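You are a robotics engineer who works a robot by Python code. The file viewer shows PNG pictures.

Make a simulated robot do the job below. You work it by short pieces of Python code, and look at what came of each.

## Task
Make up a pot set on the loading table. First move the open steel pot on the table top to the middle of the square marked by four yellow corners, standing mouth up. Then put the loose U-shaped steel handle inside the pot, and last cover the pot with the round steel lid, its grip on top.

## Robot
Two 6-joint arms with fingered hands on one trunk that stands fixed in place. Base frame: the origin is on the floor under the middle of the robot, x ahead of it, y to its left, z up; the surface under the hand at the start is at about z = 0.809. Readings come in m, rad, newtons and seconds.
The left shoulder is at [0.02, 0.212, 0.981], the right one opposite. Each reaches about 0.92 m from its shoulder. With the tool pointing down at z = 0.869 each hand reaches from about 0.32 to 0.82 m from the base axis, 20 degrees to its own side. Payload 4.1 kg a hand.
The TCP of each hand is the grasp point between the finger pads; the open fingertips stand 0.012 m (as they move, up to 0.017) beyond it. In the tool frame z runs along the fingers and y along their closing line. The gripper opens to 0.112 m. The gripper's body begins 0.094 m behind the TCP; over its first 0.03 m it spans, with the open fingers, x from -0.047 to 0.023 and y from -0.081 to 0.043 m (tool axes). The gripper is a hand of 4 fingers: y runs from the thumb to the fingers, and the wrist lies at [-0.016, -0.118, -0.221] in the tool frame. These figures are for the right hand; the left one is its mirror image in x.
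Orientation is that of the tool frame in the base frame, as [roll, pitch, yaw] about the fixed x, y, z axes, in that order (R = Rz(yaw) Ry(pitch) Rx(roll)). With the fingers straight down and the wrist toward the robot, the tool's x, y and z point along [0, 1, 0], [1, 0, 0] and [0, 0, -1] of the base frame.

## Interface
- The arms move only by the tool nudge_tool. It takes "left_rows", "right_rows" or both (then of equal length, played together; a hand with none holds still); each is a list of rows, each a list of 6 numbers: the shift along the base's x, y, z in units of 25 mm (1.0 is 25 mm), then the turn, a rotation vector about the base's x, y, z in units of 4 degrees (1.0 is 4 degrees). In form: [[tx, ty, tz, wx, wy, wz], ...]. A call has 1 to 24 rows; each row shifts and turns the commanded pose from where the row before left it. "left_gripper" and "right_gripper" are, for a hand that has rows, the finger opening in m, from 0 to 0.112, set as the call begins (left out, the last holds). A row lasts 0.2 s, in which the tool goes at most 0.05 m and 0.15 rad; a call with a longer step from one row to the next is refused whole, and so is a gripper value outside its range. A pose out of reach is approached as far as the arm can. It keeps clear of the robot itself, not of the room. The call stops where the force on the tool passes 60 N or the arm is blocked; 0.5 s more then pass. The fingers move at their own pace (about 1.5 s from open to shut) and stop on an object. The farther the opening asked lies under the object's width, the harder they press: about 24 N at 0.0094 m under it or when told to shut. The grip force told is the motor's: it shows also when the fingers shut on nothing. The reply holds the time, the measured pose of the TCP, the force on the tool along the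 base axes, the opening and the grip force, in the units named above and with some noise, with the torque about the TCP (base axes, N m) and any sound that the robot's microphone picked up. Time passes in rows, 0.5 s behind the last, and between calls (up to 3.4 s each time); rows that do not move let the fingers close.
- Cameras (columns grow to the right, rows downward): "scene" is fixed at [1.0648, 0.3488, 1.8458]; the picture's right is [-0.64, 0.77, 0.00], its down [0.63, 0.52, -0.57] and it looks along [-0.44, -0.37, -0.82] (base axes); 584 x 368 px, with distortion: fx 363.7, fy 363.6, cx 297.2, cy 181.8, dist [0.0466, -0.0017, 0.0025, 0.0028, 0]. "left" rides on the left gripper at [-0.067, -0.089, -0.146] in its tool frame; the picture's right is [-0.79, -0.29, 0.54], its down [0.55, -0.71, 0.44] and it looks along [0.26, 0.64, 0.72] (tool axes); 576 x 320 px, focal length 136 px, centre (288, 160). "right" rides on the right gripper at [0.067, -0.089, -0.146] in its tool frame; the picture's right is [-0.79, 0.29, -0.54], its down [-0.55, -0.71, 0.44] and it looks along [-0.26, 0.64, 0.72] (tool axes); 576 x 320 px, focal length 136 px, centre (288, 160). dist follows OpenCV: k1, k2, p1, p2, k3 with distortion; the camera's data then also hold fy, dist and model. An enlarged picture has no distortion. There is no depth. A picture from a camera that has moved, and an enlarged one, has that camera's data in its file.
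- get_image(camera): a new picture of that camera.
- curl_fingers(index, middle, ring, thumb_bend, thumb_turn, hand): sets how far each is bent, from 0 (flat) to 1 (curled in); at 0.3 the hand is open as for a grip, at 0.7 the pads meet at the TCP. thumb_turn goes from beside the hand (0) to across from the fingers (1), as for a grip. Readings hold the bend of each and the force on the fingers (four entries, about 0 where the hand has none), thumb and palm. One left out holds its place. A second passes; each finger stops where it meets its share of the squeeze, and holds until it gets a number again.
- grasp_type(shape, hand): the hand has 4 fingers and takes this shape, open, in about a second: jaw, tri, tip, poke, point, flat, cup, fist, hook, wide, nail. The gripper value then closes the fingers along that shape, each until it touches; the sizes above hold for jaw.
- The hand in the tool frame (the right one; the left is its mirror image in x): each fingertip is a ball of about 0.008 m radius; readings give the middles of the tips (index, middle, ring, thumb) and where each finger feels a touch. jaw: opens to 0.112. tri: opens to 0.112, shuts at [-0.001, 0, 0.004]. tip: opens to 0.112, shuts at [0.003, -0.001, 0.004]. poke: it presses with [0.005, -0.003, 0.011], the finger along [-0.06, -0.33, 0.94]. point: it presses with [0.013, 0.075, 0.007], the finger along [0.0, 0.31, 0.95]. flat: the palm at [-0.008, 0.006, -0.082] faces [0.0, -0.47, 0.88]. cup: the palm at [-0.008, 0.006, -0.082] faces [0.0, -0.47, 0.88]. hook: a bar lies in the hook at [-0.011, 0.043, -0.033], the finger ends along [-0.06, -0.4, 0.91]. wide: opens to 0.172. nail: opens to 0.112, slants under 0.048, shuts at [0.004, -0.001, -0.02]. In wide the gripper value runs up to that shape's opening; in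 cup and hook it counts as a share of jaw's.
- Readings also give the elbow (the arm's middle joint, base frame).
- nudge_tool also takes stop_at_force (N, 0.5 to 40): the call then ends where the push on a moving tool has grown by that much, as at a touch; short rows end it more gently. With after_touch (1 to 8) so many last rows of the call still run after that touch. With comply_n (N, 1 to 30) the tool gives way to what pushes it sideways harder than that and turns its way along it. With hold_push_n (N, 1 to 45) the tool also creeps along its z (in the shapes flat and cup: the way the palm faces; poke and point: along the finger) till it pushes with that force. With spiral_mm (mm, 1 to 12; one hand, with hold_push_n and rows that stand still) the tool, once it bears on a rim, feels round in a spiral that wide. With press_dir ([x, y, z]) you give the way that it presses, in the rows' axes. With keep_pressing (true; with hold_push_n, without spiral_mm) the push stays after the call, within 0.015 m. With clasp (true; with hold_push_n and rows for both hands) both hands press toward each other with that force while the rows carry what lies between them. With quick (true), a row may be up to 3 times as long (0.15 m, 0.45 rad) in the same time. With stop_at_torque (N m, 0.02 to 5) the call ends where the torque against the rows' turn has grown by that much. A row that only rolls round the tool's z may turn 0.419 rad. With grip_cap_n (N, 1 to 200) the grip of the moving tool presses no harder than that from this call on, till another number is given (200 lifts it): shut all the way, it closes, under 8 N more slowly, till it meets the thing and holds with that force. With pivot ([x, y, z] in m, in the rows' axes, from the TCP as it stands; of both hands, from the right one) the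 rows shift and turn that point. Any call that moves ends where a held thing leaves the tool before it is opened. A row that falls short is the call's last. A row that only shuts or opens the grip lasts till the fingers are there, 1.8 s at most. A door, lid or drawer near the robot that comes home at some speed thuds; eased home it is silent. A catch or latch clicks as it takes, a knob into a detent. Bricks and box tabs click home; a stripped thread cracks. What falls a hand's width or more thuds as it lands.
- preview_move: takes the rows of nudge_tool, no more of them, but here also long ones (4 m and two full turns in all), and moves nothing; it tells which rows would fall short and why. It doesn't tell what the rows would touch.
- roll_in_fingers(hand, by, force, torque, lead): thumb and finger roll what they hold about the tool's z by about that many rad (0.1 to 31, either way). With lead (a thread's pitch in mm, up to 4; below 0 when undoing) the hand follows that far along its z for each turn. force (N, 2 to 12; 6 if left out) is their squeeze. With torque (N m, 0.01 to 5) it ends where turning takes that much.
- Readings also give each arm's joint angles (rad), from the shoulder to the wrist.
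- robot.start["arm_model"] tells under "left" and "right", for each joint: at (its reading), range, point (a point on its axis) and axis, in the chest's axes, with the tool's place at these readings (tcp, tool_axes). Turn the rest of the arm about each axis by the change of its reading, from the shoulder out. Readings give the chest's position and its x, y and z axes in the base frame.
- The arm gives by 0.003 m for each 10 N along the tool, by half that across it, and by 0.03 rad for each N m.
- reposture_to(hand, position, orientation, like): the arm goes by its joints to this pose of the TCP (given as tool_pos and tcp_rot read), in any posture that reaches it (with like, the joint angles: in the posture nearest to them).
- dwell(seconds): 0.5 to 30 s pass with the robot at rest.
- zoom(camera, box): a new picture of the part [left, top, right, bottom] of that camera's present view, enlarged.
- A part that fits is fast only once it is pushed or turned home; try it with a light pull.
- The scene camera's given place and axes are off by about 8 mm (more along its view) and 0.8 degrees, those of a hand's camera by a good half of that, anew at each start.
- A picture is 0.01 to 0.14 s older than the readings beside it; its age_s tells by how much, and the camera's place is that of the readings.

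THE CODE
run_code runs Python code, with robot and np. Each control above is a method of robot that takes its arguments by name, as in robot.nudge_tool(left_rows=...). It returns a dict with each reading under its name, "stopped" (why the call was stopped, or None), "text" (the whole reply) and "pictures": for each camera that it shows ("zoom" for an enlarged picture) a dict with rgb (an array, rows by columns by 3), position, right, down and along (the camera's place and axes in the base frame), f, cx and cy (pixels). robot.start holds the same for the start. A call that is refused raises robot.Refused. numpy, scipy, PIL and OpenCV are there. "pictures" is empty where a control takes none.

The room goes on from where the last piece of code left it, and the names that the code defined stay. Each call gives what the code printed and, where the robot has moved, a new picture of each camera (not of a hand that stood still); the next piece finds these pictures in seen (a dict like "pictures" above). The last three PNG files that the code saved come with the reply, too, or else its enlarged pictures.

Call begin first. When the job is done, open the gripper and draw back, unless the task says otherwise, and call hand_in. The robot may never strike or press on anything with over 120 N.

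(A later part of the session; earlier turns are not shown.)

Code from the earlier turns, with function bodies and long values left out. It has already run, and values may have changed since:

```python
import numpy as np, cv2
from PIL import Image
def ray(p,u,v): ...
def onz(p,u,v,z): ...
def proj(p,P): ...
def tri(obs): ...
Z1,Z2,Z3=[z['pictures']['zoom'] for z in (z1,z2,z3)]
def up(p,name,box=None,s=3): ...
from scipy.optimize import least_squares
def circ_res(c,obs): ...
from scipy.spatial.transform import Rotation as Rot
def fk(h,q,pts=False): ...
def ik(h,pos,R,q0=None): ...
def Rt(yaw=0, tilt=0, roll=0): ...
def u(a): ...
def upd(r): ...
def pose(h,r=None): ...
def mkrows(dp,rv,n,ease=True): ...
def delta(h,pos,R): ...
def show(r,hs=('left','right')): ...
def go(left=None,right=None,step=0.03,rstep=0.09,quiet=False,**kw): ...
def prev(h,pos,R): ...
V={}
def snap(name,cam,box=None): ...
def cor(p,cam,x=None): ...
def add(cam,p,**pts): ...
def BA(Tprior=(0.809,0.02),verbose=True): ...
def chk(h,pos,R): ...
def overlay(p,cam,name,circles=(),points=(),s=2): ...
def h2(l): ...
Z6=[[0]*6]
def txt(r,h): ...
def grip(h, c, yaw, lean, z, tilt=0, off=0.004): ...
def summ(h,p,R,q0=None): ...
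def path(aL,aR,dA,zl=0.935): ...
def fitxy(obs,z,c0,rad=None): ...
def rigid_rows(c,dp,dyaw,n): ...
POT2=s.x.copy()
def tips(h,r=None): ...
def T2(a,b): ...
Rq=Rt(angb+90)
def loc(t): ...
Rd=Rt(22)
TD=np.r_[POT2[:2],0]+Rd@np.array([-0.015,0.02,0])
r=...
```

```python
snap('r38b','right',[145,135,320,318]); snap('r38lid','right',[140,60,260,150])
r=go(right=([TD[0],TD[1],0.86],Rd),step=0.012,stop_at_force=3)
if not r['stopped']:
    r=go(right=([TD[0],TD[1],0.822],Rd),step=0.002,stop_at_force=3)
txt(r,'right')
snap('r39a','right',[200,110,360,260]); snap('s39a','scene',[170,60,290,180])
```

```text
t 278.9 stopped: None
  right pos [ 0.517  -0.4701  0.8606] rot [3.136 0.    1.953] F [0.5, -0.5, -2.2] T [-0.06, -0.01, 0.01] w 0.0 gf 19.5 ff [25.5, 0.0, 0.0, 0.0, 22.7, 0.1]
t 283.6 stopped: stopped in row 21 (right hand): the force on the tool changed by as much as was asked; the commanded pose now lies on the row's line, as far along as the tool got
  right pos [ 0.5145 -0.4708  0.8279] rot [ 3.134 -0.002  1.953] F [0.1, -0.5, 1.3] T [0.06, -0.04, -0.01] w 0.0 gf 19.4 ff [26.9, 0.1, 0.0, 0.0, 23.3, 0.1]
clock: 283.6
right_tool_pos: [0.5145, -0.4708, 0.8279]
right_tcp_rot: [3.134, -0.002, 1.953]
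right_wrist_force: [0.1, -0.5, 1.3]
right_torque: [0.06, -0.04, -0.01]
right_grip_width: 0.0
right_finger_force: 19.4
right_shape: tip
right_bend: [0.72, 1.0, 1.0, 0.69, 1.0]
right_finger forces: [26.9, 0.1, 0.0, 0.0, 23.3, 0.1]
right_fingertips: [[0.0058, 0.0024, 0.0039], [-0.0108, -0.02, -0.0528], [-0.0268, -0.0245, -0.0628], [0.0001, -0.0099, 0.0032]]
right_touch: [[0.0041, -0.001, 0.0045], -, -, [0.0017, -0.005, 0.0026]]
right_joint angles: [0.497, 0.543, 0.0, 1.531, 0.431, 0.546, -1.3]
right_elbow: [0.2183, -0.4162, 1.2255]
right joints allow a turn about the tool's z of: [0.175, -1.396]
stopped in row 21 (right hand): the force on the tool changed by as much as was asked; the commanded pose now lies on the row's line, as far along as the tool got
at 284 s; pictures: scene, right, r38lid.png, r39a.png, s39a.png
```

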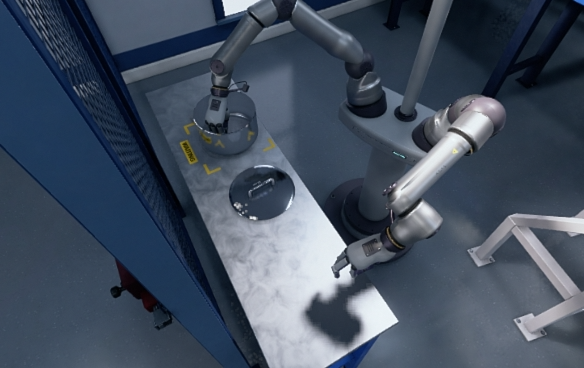

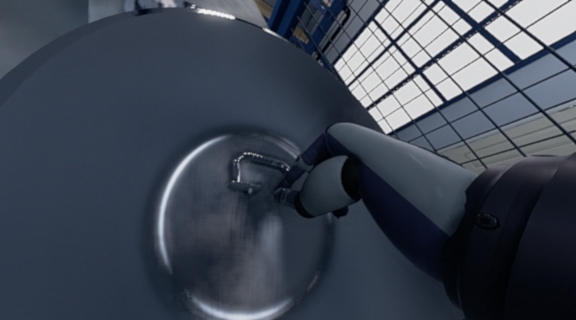

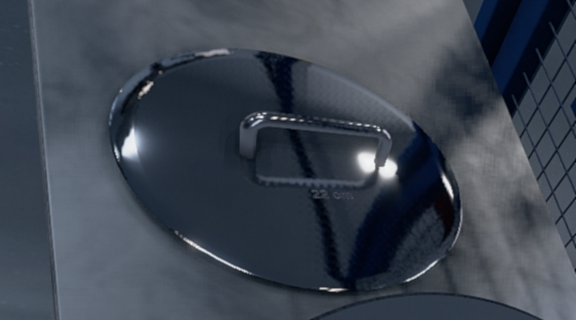

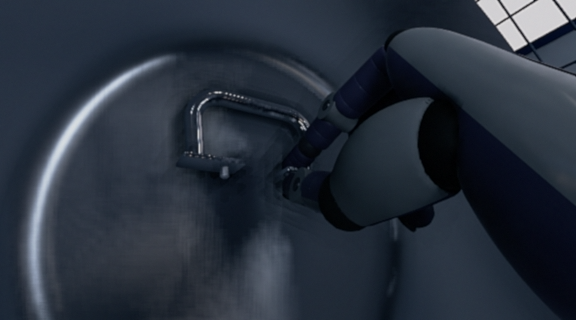

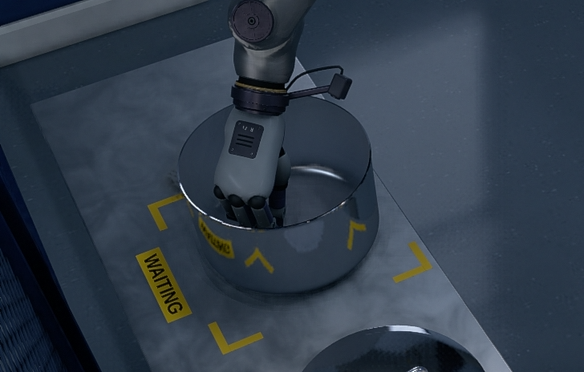

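```python
r=upd(robot.nudge_tool(right_rows=Z6*7,right_gripper=0.025,grip_cap_n=200)); show(r,['right'])
r=go(right=([TD[0],TD[1],0.86],Rd),step=0.006)
r=go(right=([TD[0],TD[1],1.0],Rd),step=0.02)
snap('r40b','right',[145,135,320,318])
for n,c in (('r17lid','right'),('l19lid','left'),('l16a','left'),('r38lid','right')):
    Image.fromarray(V[n]['rgb']).resize((1152,640),Image.LANCZOS).save('v_'+n+'.png')
Image.fromarray(V['r40b']['rgb']).resize((1152,640),Image.LANCZOS).save('v_r40b.png')
Image.open('v_r17lid.png').save('v1.png');Image.open('v_l19lid.png').save('v2.png');Image.open('v_r40b.png').save('v3.png')
```

```text
t 286.3 stopped: None
  right pos [ 0.5144 -0.4709  0.8281] rot [-3.14   0.     1.955] F [0.2, 0.2, 1.1] T [0.0, 0.01, 0.03] w 0.0268 gf 0.1 ff [0.1, 0.1, 0.0, 0.0, 0.4, 0.0]
t 288.4 stopped: None
  right pos [ 0.5135 -0.4704  0.8606] rot [-3.14   0.003  1.954] F [-0.1, 0.0, 0.0] T [0.01, -0.02, -0.01] w 0.0266 gf 0.1 ff [0.0, 0.0, 0.1, 0.0, 0.0, 0.0]
t 290.9 stopped: None
  right pos [ 0.5148 -0.4705  1.    ] rot [3.135 0.    1.953] F [0.2, -0.2, 0.1] T [0.0, -0.05, 0.01] w 0.0266 gf 0.0 ff [0.0, 0.0, 0.0, 0.1, 0.0, 0.0]
at 291 s; pictures: scene, right, v1.png, v2.png, v3.png
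```

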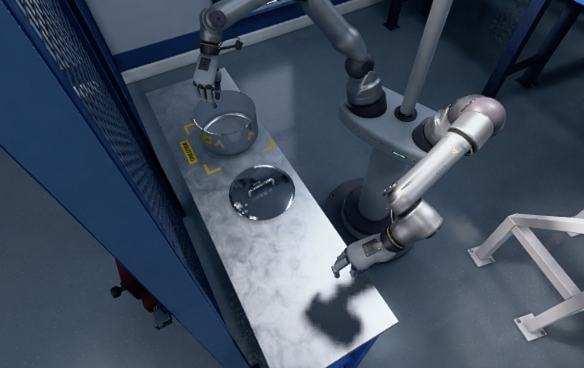

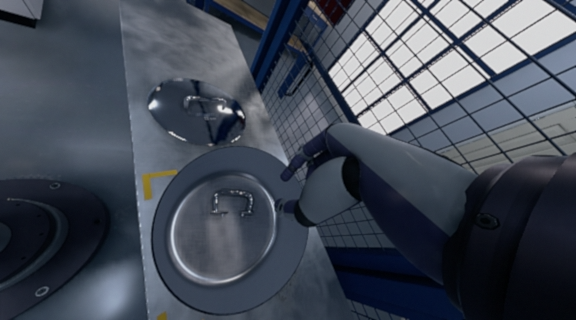

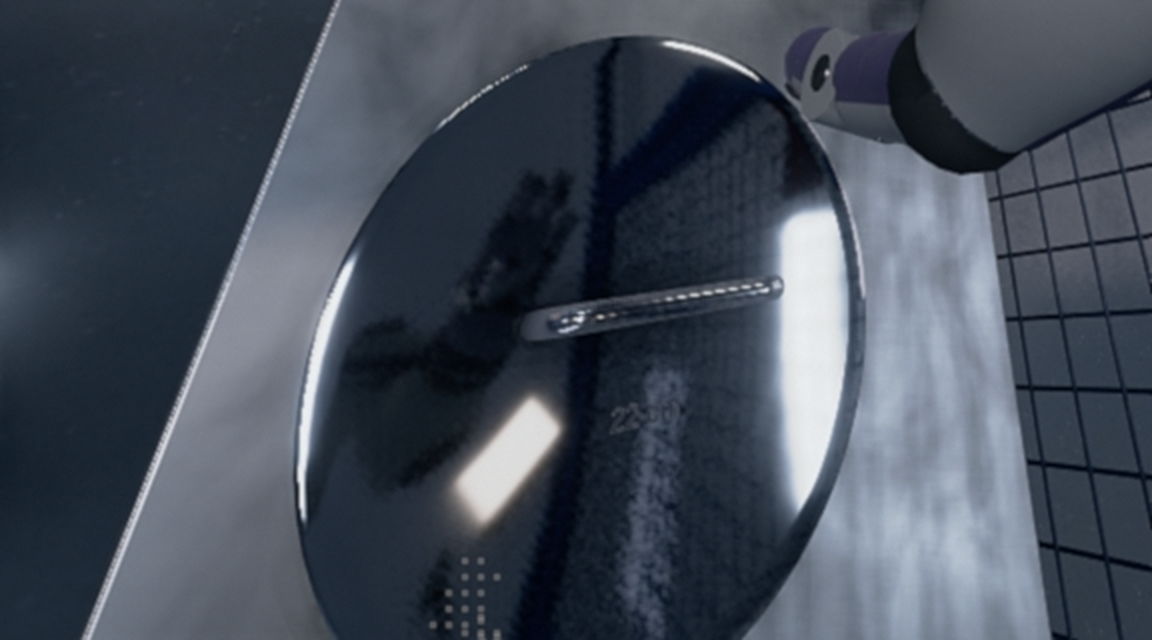

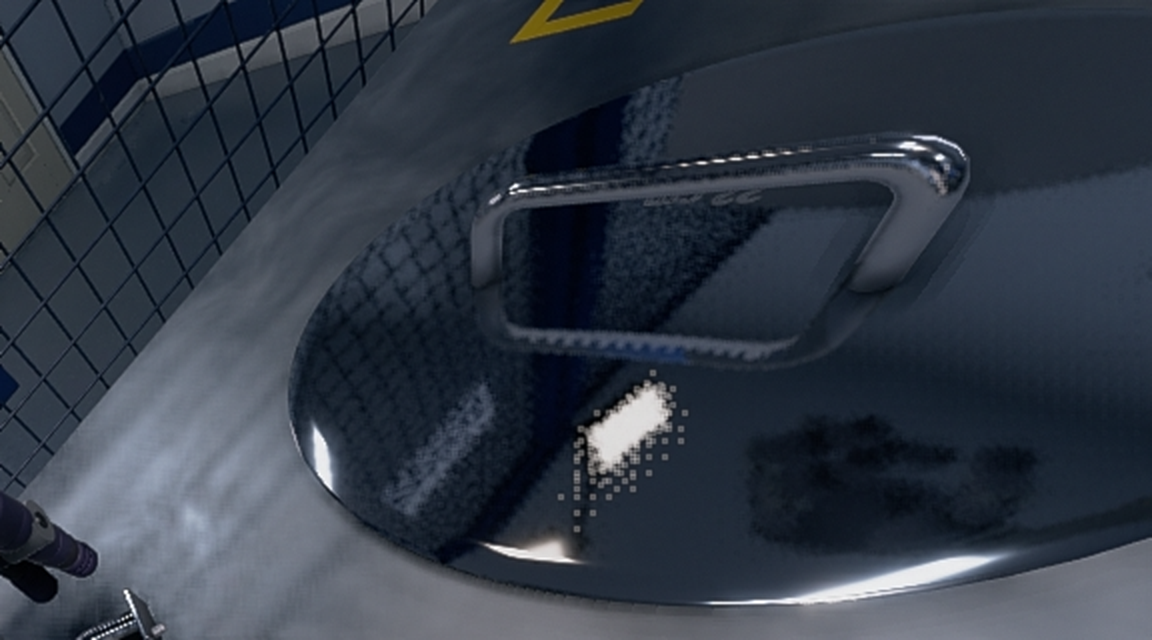

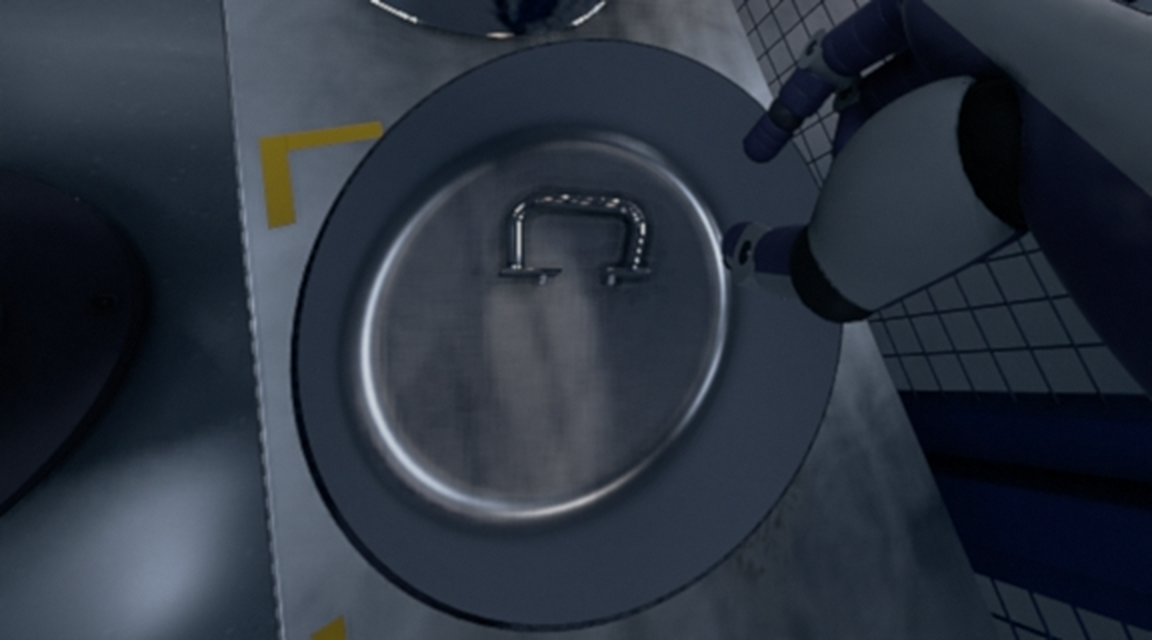

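```python
obsP=[(cor(V['s15a'],'scene'),h2([(354,280),(372,220),(420,173),(470,145),(712,180),(741,235),(730,293),(680,349),(600,386),(510,398),(430,380),(375,335)])),
     (cor(V['r15a'],'right'),h2([(486,200),(500,155),(540,118),(580,108),(487,240),(505,298),(545,358),(600,408),(650,433)])),
     (cor(V['l15a'],'left'),h2([(560,118),(600,115),(650,134),(678,180),(681,240),(660,305),(620,365),(560,413),(500,438),(440,196)])),
     (cor(V['r40b'],'right'),h2([(294,370),(312,260),(370,150),(470,72),(590,40),(700,63),(842,335),(805,450),(730,550),(640,610),(550,627),(440,604),(340,512)]))]
s=least_squares(circ_res,[0.49,-0.46,0.93,0.11],args=(obsP,));print('pot',s.x,np.abs(s.fun).max(),s.fun[-13:]); POT2=s.x.copy()
obsL=[(cor(V['r17lid'],'right'),h2([(294,460),(312,335),(360,235),(440,126),(530,64),(635,36),(740,60),(820,140),(864,290),(852,420),(810,535),(750,630),(325,625)])),
      (cor(V['l19lid'],'left'),h2([(288,390),(315,470),(400,545),(550,592),(750,606),(950,586),(1140,541),(310,315)])),
      (cor(V['r38lid'],'right'),[(108,125),(135,72),(215,48),(462,215),(440,262),(340,292),(240,273),(160,220)]),
      (cor(Z2,'scene'),[(163,135),(370,128),(268,47),(262,220),(190,82),(345,182)])]
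s=least_squares(circ_res,[0.61,-0.19,0.82,0.11],args=(obsL,));print('lid',s.x,s.fun); LID=s.x.copy()
# bar as a line: centre-line points in several views
barobs=[(cor(V['r17lid'],'right'),h2([(600,314),(680,301),(750,290)])),(cor(V['l19lid'],'left'),h2([(550,192),(700,176),(850,159)])),(cor(V['r38lid'],'right'),[(275,120),(320,124),(365,128)]),(cor(V['l16a'],'left'),h2([(750,92),(820,115),(890,139)]))]
def barres(x):
    n=u(x[0]+90); return [ (onz(p,a,b,x[2])[:2]-LID[:2])@n-x[1] for p,pts in barobs for a,b in pts]
s=least_squares(barres,[-18,0,0.85]);print('bar',s.x,s.fun); BA_,BO_,BZ=s.x
pp=cor(V['l19lid'],'left')
def onplane(p,a,b,c,n):
    o,d=ray(p,a,b); return o+d*((c-o)@n)/(d@n)
n3=np.r_[u(BA_+90),0];c3=np.r_[LID[:2],0]+BO_*n3
for nm,q in (('foot far',(486,283)),('foot near',(873,281)),('bar top',(700,160)),('bar bottom',(700,192)),('corner far',(495,203)),('corner near',(935,168))):
    X=onplane(pp,*h2([q])[0],c3,n3); print(nm,(X-c3)[:2]@u(BA_),X[2])
```

```text
pot [ 0.4905 -0.4644  0.9365  0.1101] 0.0019521106850547004 [ 0.     -0.0003  0.0003 -0.0008 -0.0007 -0.0007 -0.0002 -0.002  -0.0011
  0.0002 -0.0002 -0.0003 -0.0007]
lid [ 0.6065 -0.1905  0.814   0.1139] [-0.      0.0006 -0.0011 -0.0001 -0.0006 -0.      0.0007  0.0001 -0.0005
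 -0.001  -0.0009  0.0002  0.0004  0.0014 -0.0009  0.0003 -0.0002 -0.0004
 -0.0004  0.      0.0032  0.0003  0.001  -0.0002 -0.0002  0.0006  0.0006
  0.0022 -0.0005 -0.0009  0.0005  0.0006  0.0006 -0.0032 -0.0024]
bar [-16.2997   0.       0.854 ] [ 0.0009  0.0006  0.0003 -0.0001 -0.0001 -0.0004 -0.0009 -0.0003  0.0003
 -0.0005 -0.0002  0.0005]
foot far 0.04555149023534508 0.819856381333101
foot near -0.04519715926913693 0.8201601122649871
bar top -0.004546281594901586 0.8585464054735653
bar bottom -0.00656562599139727 0.8495120534185484
corner far 0.04322043710834129 0.8522998001199962
corner near -0.04337756101855497 0.8501232401673531
at 291 s; pictures: none, as the robot has not moved
```

```python
Rl_=Rt(BA_+90)
XO=-0.004
TL=np.r_[LID[:2],0]-Rl_@np.array([XO,0,0])
print(chk('right',[TL[0],TL[1],0.855],Rl_),chk('right',[TL[0],TL[1],1.0],Rl_))
r=go(right=([0.53,-0.36,1.02],Rt(45)))
r=upd(robot.grasp_type(shape='jaw',hand='right'))
r=go(right=([TL[0],TL[1],0.94],Rl_),right_gripper=0.04)
r=go(right=([TL[0],TL[1],0.88],Rl_),step=0.012)
r=go(left=([0.56,0.07,0.88],Rt(-50)))
txt(r,'right')
bp=[np.r_[LID[:2]+t*u(BA_),BZ] for t in (-0.03,0,0.03)]
snap('r41a','right',[200,130,360,270]); overlay(V['r41a'],'right','o1',[LID],bp)
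snap('l41a','left',[290,20,460,150]); overlay(V['l41a'],'left','o2',[LID],bp)
for n in ('o1','o2'): Image.open(n+'.png').save(n+'b.png')
```

```text
(array([-0.  ,  0.84,  0.  ,  1.15,  0.32,  1.  , -1.47]), np.float64(0.0)) (array([-0.09,  0.75,  0.  ,  0.85,  0.26,  1.35, -1.26]), np.float64(0.0))
t 292.9 stopped: None
  right pos [ 0.5307 -0.3619  1.0189] rot [-3.132  0.     2.357] F [-0.4, -0.6, -0.3] T [-0.04, 0.03, 0.0] w 0.0266 gf 0.0 ff [0.1, 0.1, 0.1, 0.0, 0.0, 0.1]
t 296.2 stopped: None
  right pos [ 0.603  -0.1865  0.94  ] rot [-3.14   0.     2.857] F [-0.5, -0.4, 0.8] T [0.0, 0.01, 0.0] w 0.0398 gf 0.0 ff [0.0, 0.1, 0.1, 0.0, 0.0, 0.1]
t 298.5 stopped: None
  right pos [ 0.6018 -0.1903  0.88  ] rot [ 3.141 -0.002  2.857] F [0.9, 0.3, 0.7] T [-0.03, 0.03, -0.02] w 0.0398 gf 0.1 ff [0.0, 0.0, 0.0, 0.1, 0.1, 0.1]
t 300.9 stopped: None
  left pos [0.561  0.0684 0.8803] rot [-3.139 -0.004  0.704] F [0.7, 0.6, 0.1] T [-0.01, -0.03, 0.02] w 0.1049 gf 0.0 ff [0.1, 0.1, 0.1, 0.0, 0.0, 0.0]
clock: 300.9
right_tool_pos: [0.6018, -0.1903, 0.88]
right_tcp_rot: [3.141, 0.0, 2.857]
right_wrist_force: [0.4, 0.3, 0.0]
right_torque: [0.01, 0.02, 0.01]
right_grip_width: 0.0398
right_finger_force: 0.0
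right_shape: jaw
right_bend: [0.56, 0.56, 0.55, 0.56, 1.0]
right_finger forces: [0.0, 0.0, 0.1, 0.0, 0.0, 0.0]
right_fingertips: [[0.0094, 0.0275, 0.0047], [-0.0108, 0.0279, 0.0032], [-0.0306, 0.0282, 0.0008], [0.0007, -0.0287, 0.0029]]
right_joint angles: [-0.019, 0.812, 0.0, 1.119, 0.311, 1.052, -1.433]
right_elbow: [0.3137, -0.2838, 1.1988]
at 301 s; pictures: scene, right, left, o2.png, o1b.png, o2b.png
```

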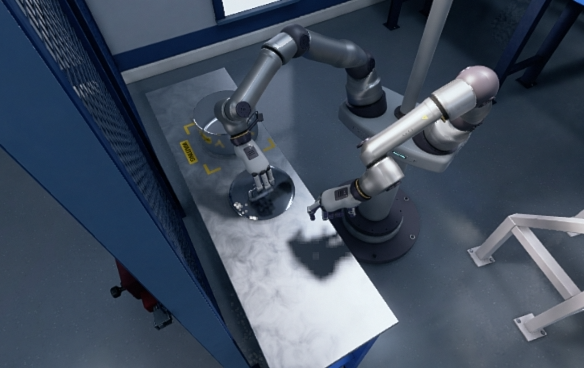

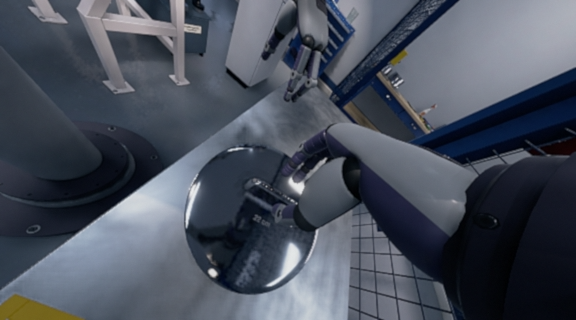

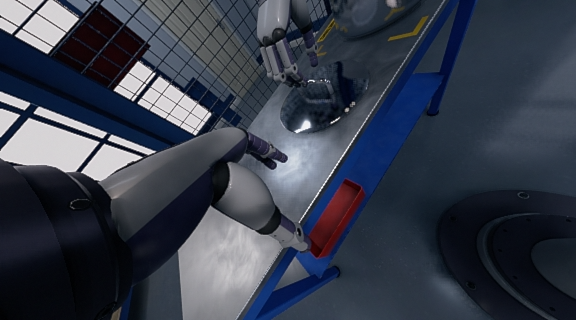

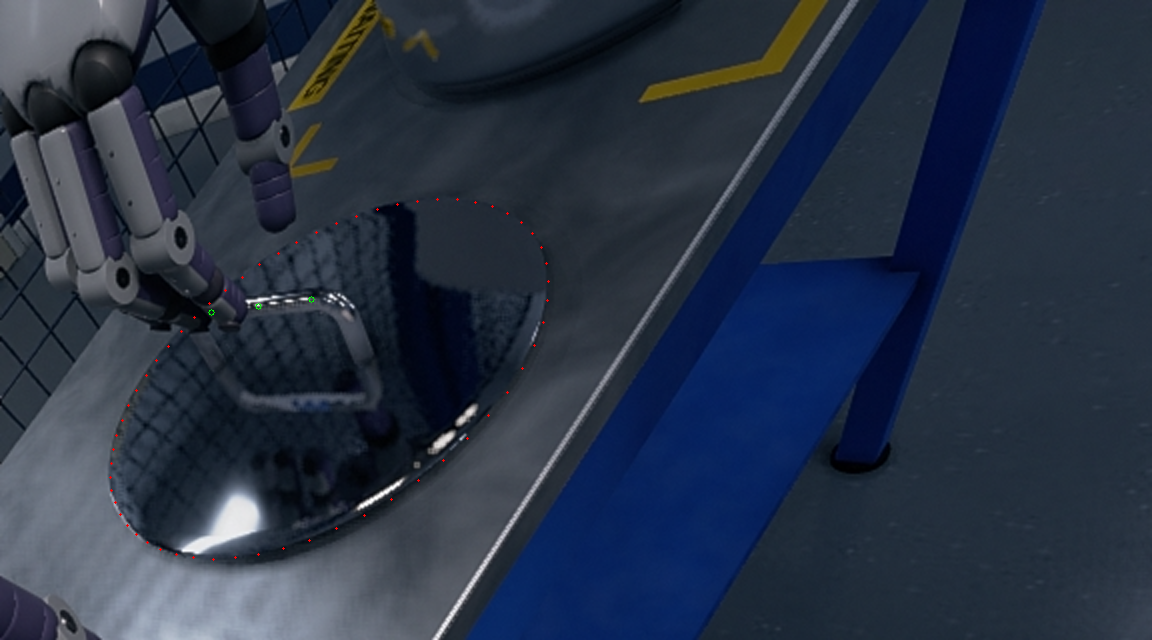

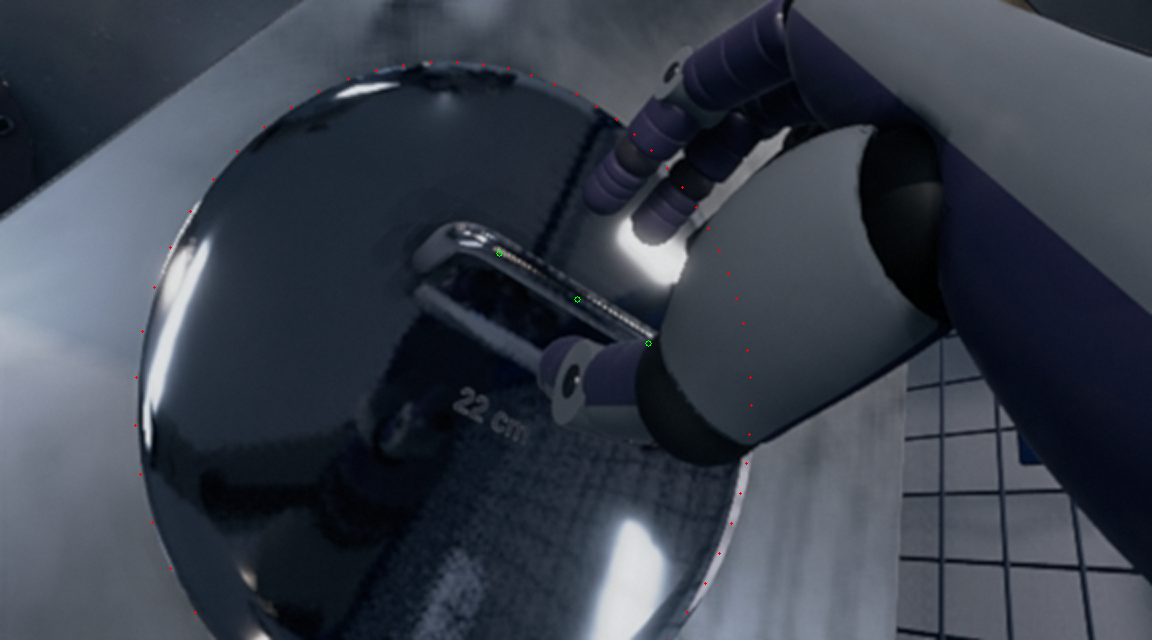

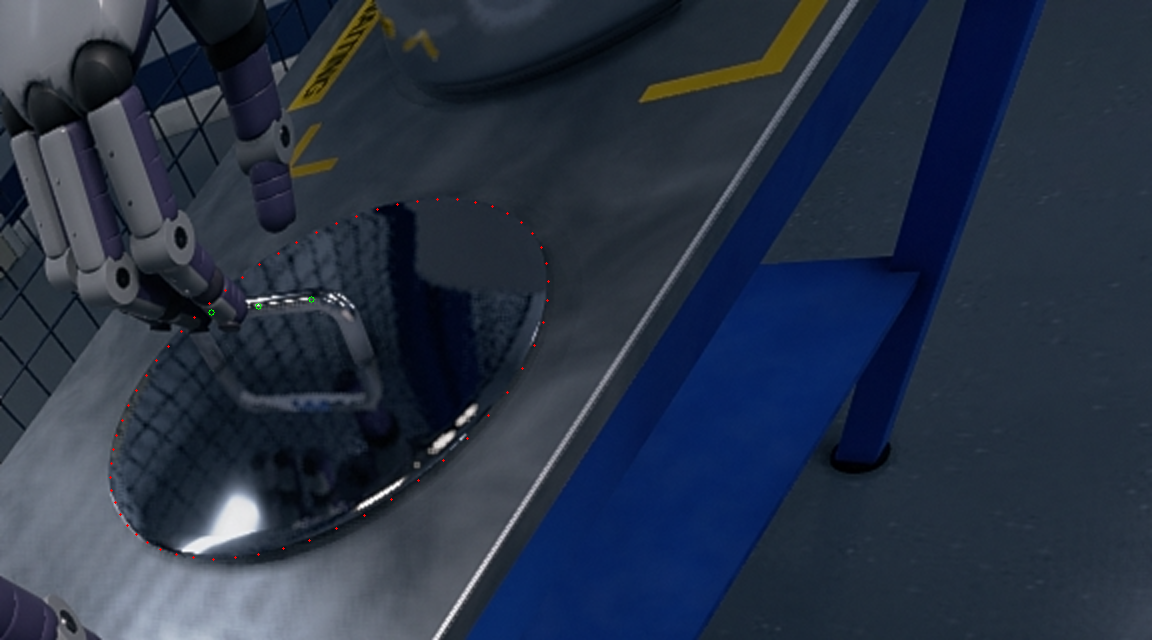

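```python
r=go(right=([TL[0],TL[1],0.8525],Rl_),step=0.004,stop_at_force=3,right_gripper=0.03)
r=upd(robot.nudge_tool(right_rows=Z6*8,right_gripper=0.0,grip_cap_n=200)); txt(r,'right')
PLg,RLg=pose('right')
snap('l42a','left',[280,50,400,150])
r=upd(robot.nudge_tool(right_rows=[[0,0,0.1,0,0,0]]*8+Z6*4)); txt(r,'right')
p,R=pose('right'); dz=p[2]-PLg[2]
snap('r43a','right',[170,110,360,310]); overlay(V['r43a'],'right','o1',[LID+[0,0,dz,0]])
snap('l43a','left',[270,35,400,150]); overlay(V['l43a'],'left','o2',[LID+[0,0,dz,0]])
for n in ('l42a','o1','o2'): Image.open(n+'.png').save(n+'b.png')
```

```text
t 303.6 stopped: None
  right pos [ 0.6037 -0.1912  0.8531] rot [ 3.141 -0.002  2.857] F [0.1, 0.8, -0.1] T [-0.01, 0.0, -0.01] w 0.0299 gf 0.1 ff [0.1, 0.0, 0.0, 0.0, 0.0, 0.0]
clock: 306.2
right_tool_pos: [0.6037, -0.1911, 0.8526]
right_tcp_rot: [3.141, -0.002, 2.857]
right_wrist_force: [-0.9, -0.4, 0.5]
right_mean force: [0.09, -0.12, 0.05]
right_torque: [0.02, -0.04, 0.03]
right_grip_width: 0.0001
right_finger_force: 23.7
right_shape: jaw
right_bend: [0.71, 0.72, 0.71, 0.7, 1.0]
right_finger forces: [2.3, 0.1, 0.8, 0.0, 18.7, 0.0]
right_fingertips: [[0.0062, 0.0049, 0.0033], [-0.0113, 0.0018, 0.0032], [-0.0285, 0.0055, -0.001], [0.0, -0.0038, 0.0009]]
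right_touch: [[0.0079, 0.0067, -0.0122], -, [-0.0291, 0.004, -0.0091], [0.0015, -0.0009, -0.0033]]
right_joint angles: [-0.002, 0.846, 0.0, 1.14, 0.323, 1.005, -1.471]
right_elbow: [0.324, -0.286, 1.1871]
right joints allow a turn about the tool's z of: [0.698, -0.698]
clock: 308.7
right_tool_pos: [0.6028, -0.1892, 0.8728]
right_tcp_rot: [3.141, -0.002, 2.857]
right_wrist_force: [0.1, 0.0, -2.3]
right_mean force: [-0.26, 0.22, -2.5]
right_torque: [-0.01, 0.03, 0.0]
right_grip_width: 0.0001
right_finger_force: 23.9
right_shape: jaw
right_bend: [0.71, 0.72, 0.71, 0.7, 1.0]
right_finger forces: [2.5, 0.1, 0.7, 0.1, 18.7, 0.1]
right_fingertips: [[0.0062, 0.0049, 0.0033], [-0.0113, 0.0018, 0.0032], [-0.0285, 0.0055, -0.001], [0.0, -0.0038, 0.0009]]
right_touch: [[0.0086, 0.0059, -0.0112], -, [-0.0283, 0.0053, -0.0094], [0.0014, -0.0007, -0.0029]]
right_joint angles: [-0.016, 0.822, 0.0, 1.122, 0.312, 1.04, -1.442]
right_elbow: [0.3162, -0.2833, 1.1945]
right joints allow a turn about the tool's z of: [0.698, -0.524]
at 309 s; pictures: scene, right, l42ab.png, o1b.png, o2b.png
```

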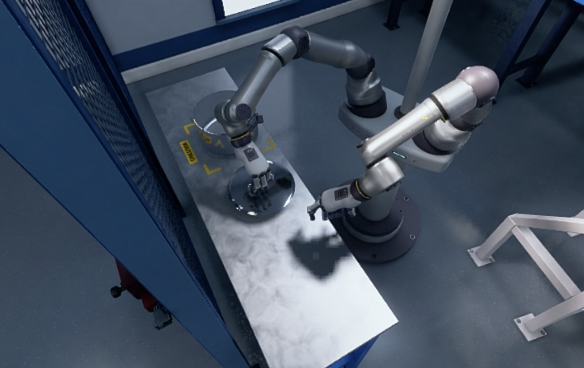

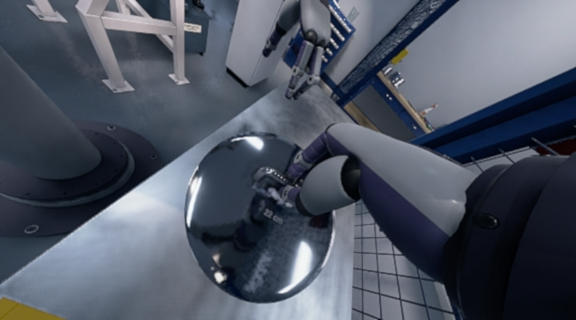

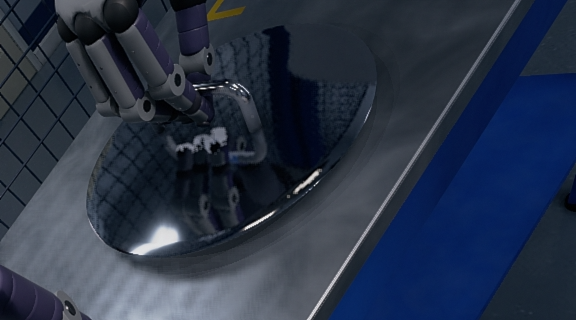

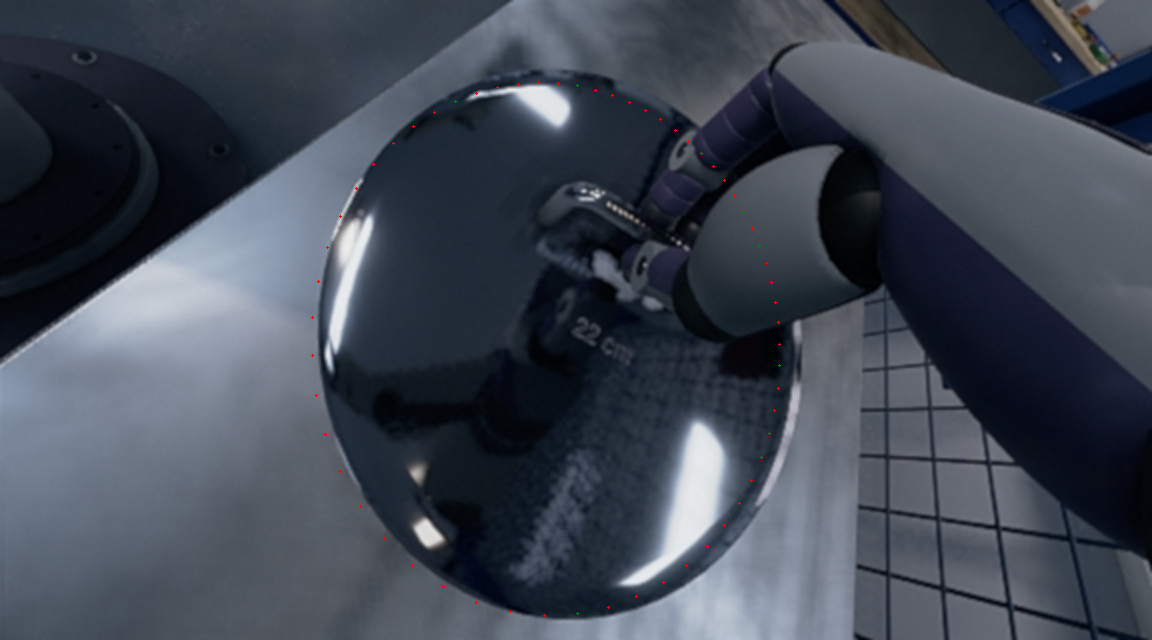

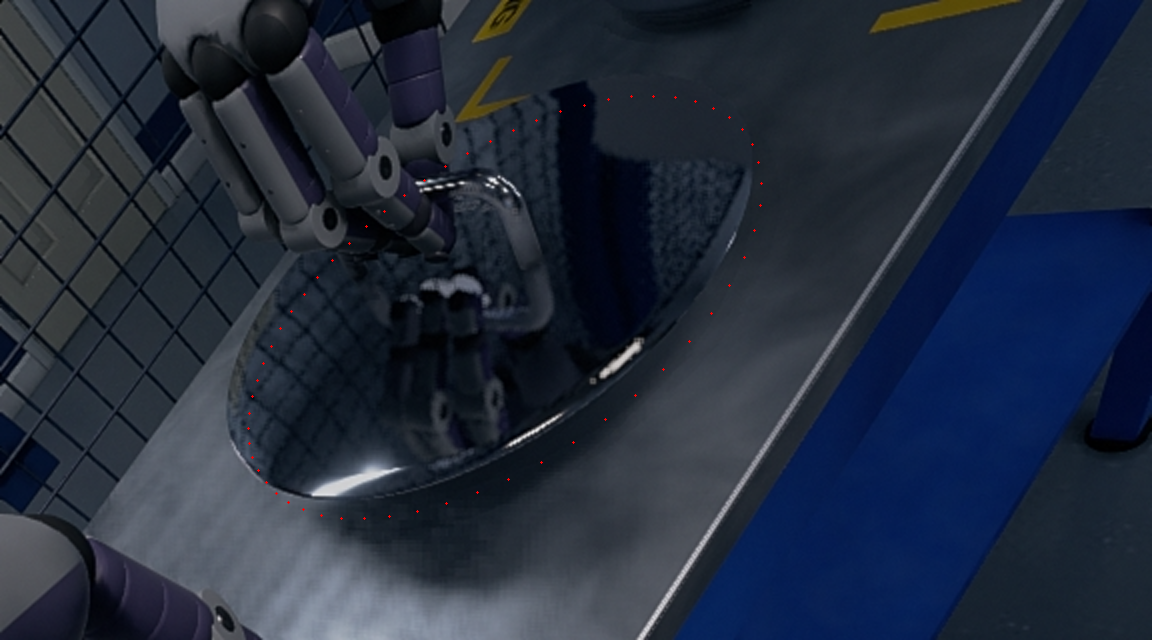

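```python
r=go(right=([0.60,-0.19,1.03],Rl_),step=0.015)
print(chk('left',[0.56,0.10,0.86],Rt(-60,25)),prev('left',[0.58,0.07,0.87],Rt(-62,25)))
```

```text
t 311.8 stopped: None
  right pos [ 0.5999 -0.1911  1.0316] rot [-3.14  -0.002  2.857] F [-1.0, 0.9, -2.3] T [0.0, 0.0, 0.03] w 0.0001 gf 24.0 ff [2.1, 0.0, 0.8, 0.1, 0.0, 0.0]
(array([ 0.07,  0.7 ,  0.  ,  1.63,  1.19,  0.68, -2.14]), np.float64(0.0)) every row is in reach
left fingertips at the last pose, as now bent (base frame): [[0.595, 0.015, 0.89], [0.616, 0.026, 0.891], [0.586, 0.117, 0.902], [0.555, 0.118, 0.84]]
at 312 s; pictures: scene, right
```

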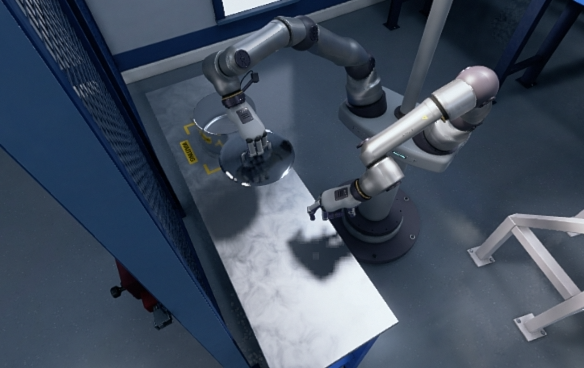

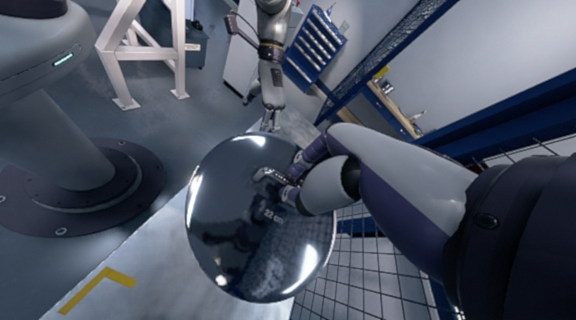

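```python
r=go(left=([0.58,0.05,0.86],Rt(-65,30)),left_gripper=0.01,rstep=0.07)
pl_=robot.get_image(camera='left')['pictures']['left']; print(pl_['position'])
def boxfor(p,cam,c,rad,m=12):
    pts=np.array([proj(cor(p,cam),np.r_[np.array(c[:2])+rad*u(a),c[2]]) for a in range(0,360,15)])
    H,W=p['rgb'].shape[:2]
    return [int(max(0,pts[:,0].min()-m)),int(max(0,pts[:,1].min()-m)),int(min(W,pts[:,0].max()+m)),int(min(H,pts[:,1].max()+m))]
p,R=pose('right'); c=p+[0.004,0,-0.025]
bx=boxfor(pl_,'left',c,0.115); print(bx)
snap('l44a','left',bx); snap('r44a','right',[175,120,345,310]); snap('s44a','scene',[210,120,305,195])
for n in ('l44a','r44a','s44a'): Image.fromarray(V[n]['rgb']).resize((V[n]['rgb'].shape[1]*2,V[n]['rgb'].shape[0]*2),Image.LANCZOS).save('v_'+n+'.png')
```

```text
t 314.7 stopped: None
  left pos [0.5791 0.0496 0.8588] rot [2.616 0.    0.431] F [1.1, -1.0, 1.1] T [0.01, 0.02, -0.03] w 0.0095 gf 0.1 ff [0.0, 0.0, 0.1, 0.0, 0.0, 0.0]
[0.454  0.1587 0.9426]
[229, 25, 331, 122]
at 315 s; pictures: scene, left, v_l44a.png, v_r44a.png, v_s44a.png
```

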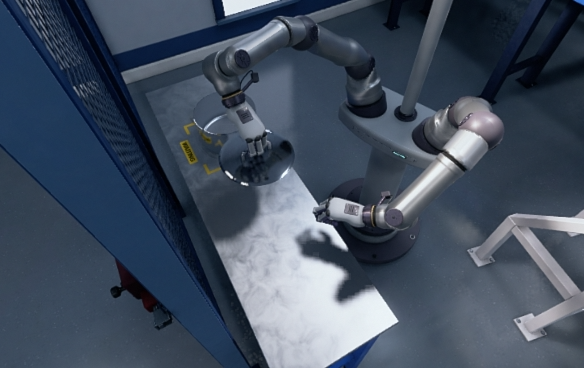

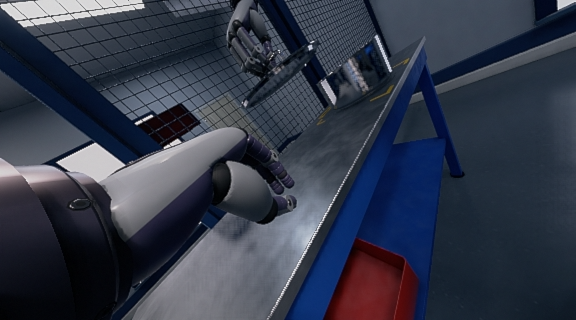

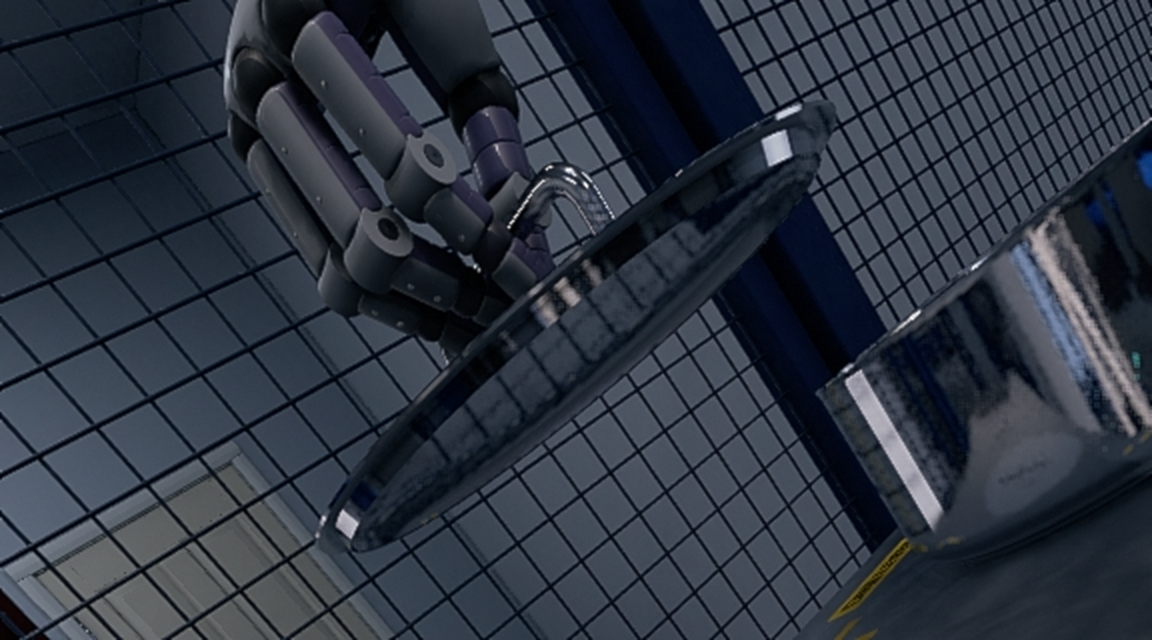

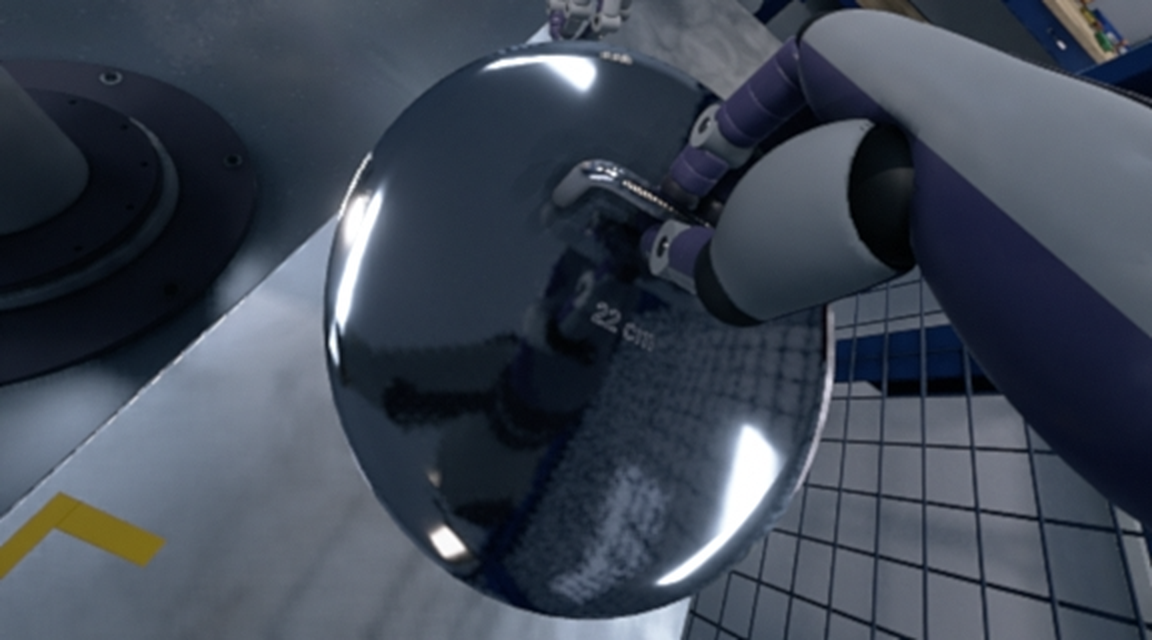

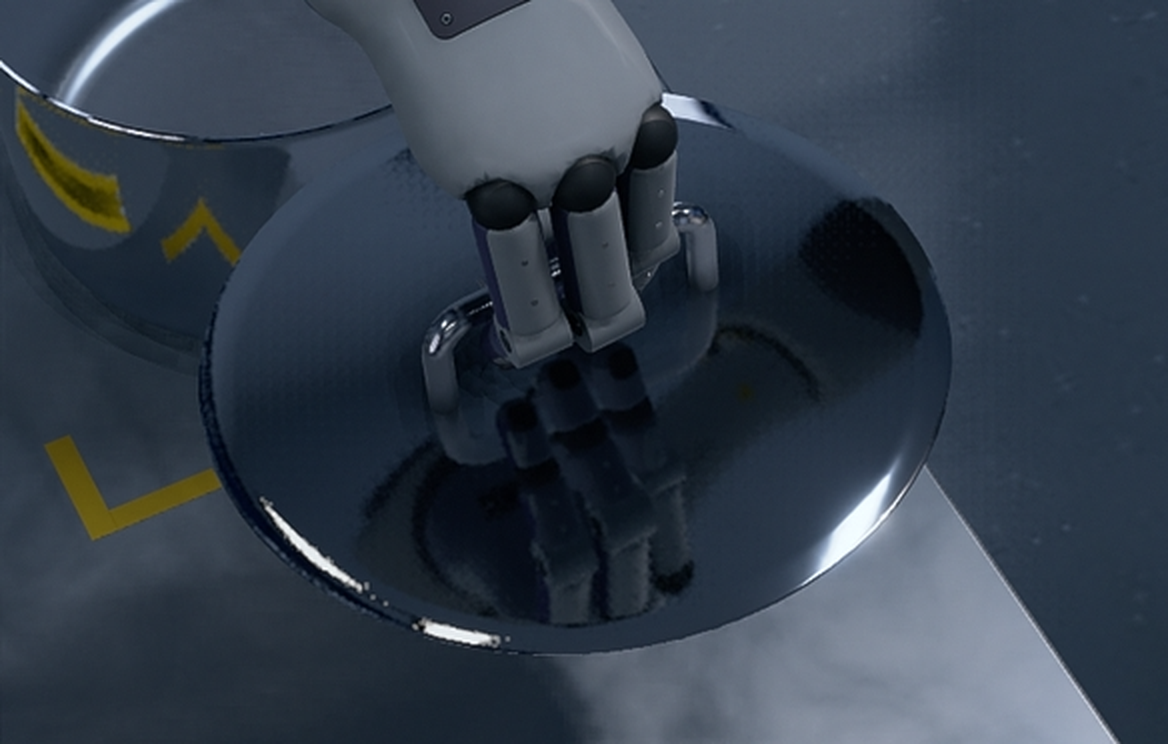

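```python
def circ3(x,n=720,dz=0,rad=None):
    Rr=Rot.from_rotvec([x[3],x[4],0]).as_matrix(); a=np.linspace(0,2*np.pi,n,endpoint=False); rad=x[5] if rad is None else rad
    return (Rr@np.array([rad*np.cos(a),rad*np.sin(a),dz+0*a])).T+x[:3]
def projm(p,P):
    q=P-p['position']; w=q@p['along']; return np.c_[p['cx']+p['f']*(q@p['right'])/w,p['cy']+p['f']*(q@p['down'])/w],w
def res3(x,obs,**kw):
    P=circ3(x,**kw); out=[]
    for p,pts in obs:
        Q,w=projm(p,P); Q2=np.roll(Q,-1,0); D=Q2-Q
        for q in pts:
            t=np.clip(((q-Q)*D).sum(1)/(D*D).sum(1),0,1); d=np.linalg.norm(Q+t[:,None]*D-q,axis=1); i=d.argmin()
            sg=np.sign(D[i,0]*(q[1]-Q[i,1])-D[i,1]*(q[0]-Q[i,0])); out.append(sg*d[i]*w[i]/p['f'])
    return np.array(out)
def ov3(p,cam,name,Ps,s=2):
    im=cv2.resize(p['rgb'],None,fx=s,fy=s,interpolation=cv2.INTER_CUBIC)
    for P,col in zip(Ps,((255,0,0),(0,255,0),(255,255,0))):
        for q in (projm(cor(p,cam),P)[0]+0.5)*s-0.5: cv2.circle(im,(int(round(q[0])),int(round(q[1]))),1,col,-1)
    Image.fromarray(im).save(name+'.png')
obs=[(cor(V['l44a'],'left'),h2([(317,538),(330,505),(385,432),(470,345),(570,259),(680,174),(770,116),(820,99),(835,115)])),
     (cor(V['r44a'],'right'),h2([(324,300),(338,215),(385,132),(470,64),(570,41),(660,58),(833,350),(815,460),(760,545),(680,603),(590,618),(490,596),(400,526),(345,415)])),
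     (cor(V['s44a'],'scene'),h2([(199,380),(225,285),(290,205),(720,105),(850,160),(925,255),(952,360),(925,465),(850,555),(720,627),(570,655),(420,633),(290,560),(222,470)]))]
p,R=pose('right')
s=least_squares(res3,np.r_[p+[0.008,0,-0.025],0,0,0.114],args=(obs,),x_scale=[1,1,1,10,10,1]); print(s.x,np.degrees(s.x[3:5]),np.round(s.fun*1000,1))
LX=s.x.copy()
sk=[(cor(V['l44a'],'left'),h2([(358,551),(400,538),(500,472),(600,392),(700,306),(780,226),(818,165),(400,480),(560,325),(700,215)]))]
s2=least_squares(lambda y:res3(LX,sk,dz=y[0],rad=y[1]),[-0.008,0.107]); print(s2.x,np.round(s2.fun*1000,1))
ov3(V['l44a'],'left','o1',[circ3(LX,60),circ3(LX,60,s2.x[0],s2.x[1])])
```

```text
[ 0.6042 -0.19    1.0058  0.0063 -0.0319  0.1133] [ 0.3581 -1.8257] [-0.4 -0.6 -0.6 -0.4  0.2  0.1 -0.6 -0.8  0.3  0.7  1.3  0.3 -0.7 -1.1
 -0.2 -1.1  1.   0.4  0.8 -0.1  0.3  0.4 -1.   0.5 -0.2 -1.6 -1.4  0.4
 -1.5 -0.6  0.3  0.6  0.7  0.8  0.1 -1.  -1. ]
[-0.0063  0.1017] [-1.1  0.7  2.2  2.8  1.2 -0.5 -1.3  1.8  1.9  1.5]
at 315 s; pictures: o1.png
```

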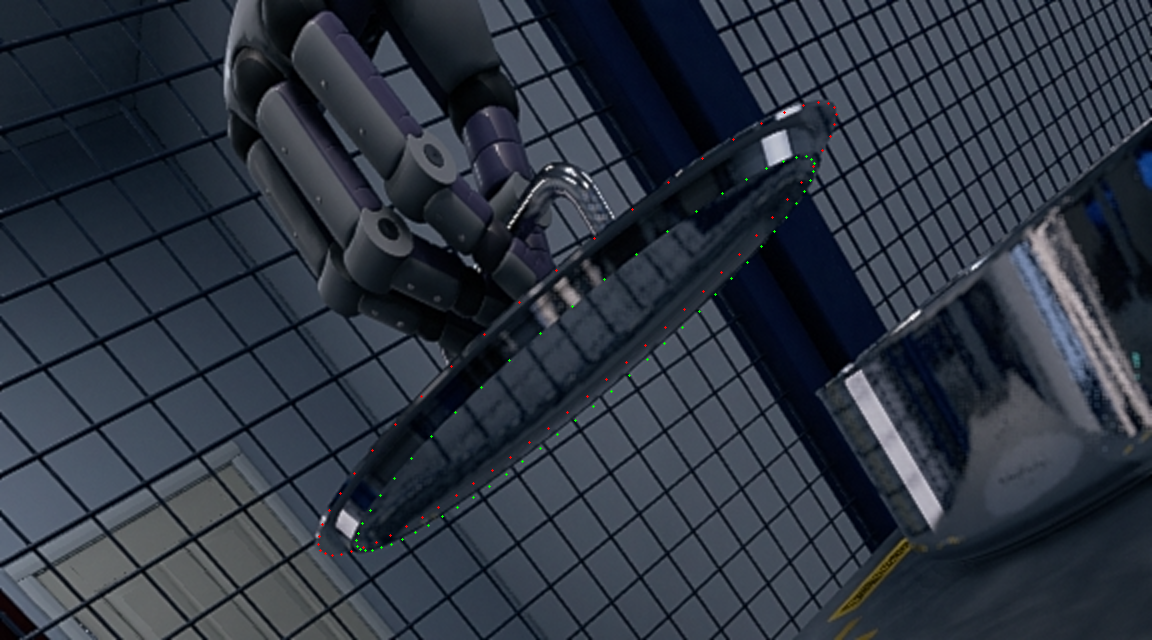

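```python
p,R=pose('right')
LT=R.T@(LX[:3]-p); Rlid=Rot.from_rotvec([LX[3],LX[4],0]).as_matrix(); print(LT)
Rlev=Rlid.T@R
Rf=Rot.from_euler('z',-32,degrees=True).as_matrix()@Rlev
def tcp_for(z): return np.r_[POT2[:2],z]-Rf@LT
print(tcp_for(0.94),chk('right',tcp_for(1.0),Rf),chk('right',tcp_for(0.94),Rf))
r=go(right=(tcp_for(1.005),Rf),step=0.015,rstep=0.04)
r=go(right=(tcp_for(0.968),Rf),step=0.006,stop_at_force=3)
print(chk('left',[0.56,-0.17,0.875],Rt(-72,30)),prev('left',[0.56,-0.17,0.875],Rt(-72,30)))
```

```text
[-0.0039  0.0025  0.0258]
[ 0.4869 -0.4635  0.9659] (array([ 0.4 ,  0.4 ,  0.  ,  1.1 ,  0.28,  1.29, -1.23]), np.float64(0.0)) (array([ 0.44,  0.42,  0.  ,  1.25,  0.32,  1.13, -1.32]), np.float64(0.0))
t 319.7 stopped: None
  right pos [ 0.4869 -0.4628  1.0321] rot [-3.133 -0.031  2.306] F [-0.7, -0.2, -3.0] T [-0.03, 0.01, -0.03] w 0.0001 gf 23.8 ff [3.2, 0.0, 1.0, 0.0, 0.0, 0.0]
t 322.0 stopped: None
  right pos [ 0.4876 -0.4619  0.9919] rot [-3.124 -0.031  2.295] F [-1.0, -0.2, -2.7] T [-0.02, 0.0, -0.01] w 0.0001 gf 23.6 ff [3.3, 0.0, 1.0, 0.1, 0.1, 0.1]
(array([-0.37,  0.99,  0.  ,  1.33,  1.32,  0.59, -2.03]), np.float64(0.0)) every row is in reach
left fingertips at the last pose, as now bent (base frame): [[0.557, -0.184, 0.878], [0.574, -0.178, 0.878], [0.573, -0.122, 0.903], [0.557, -0.16, 0.865]]
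at 322 s; pictures: scene, right
```

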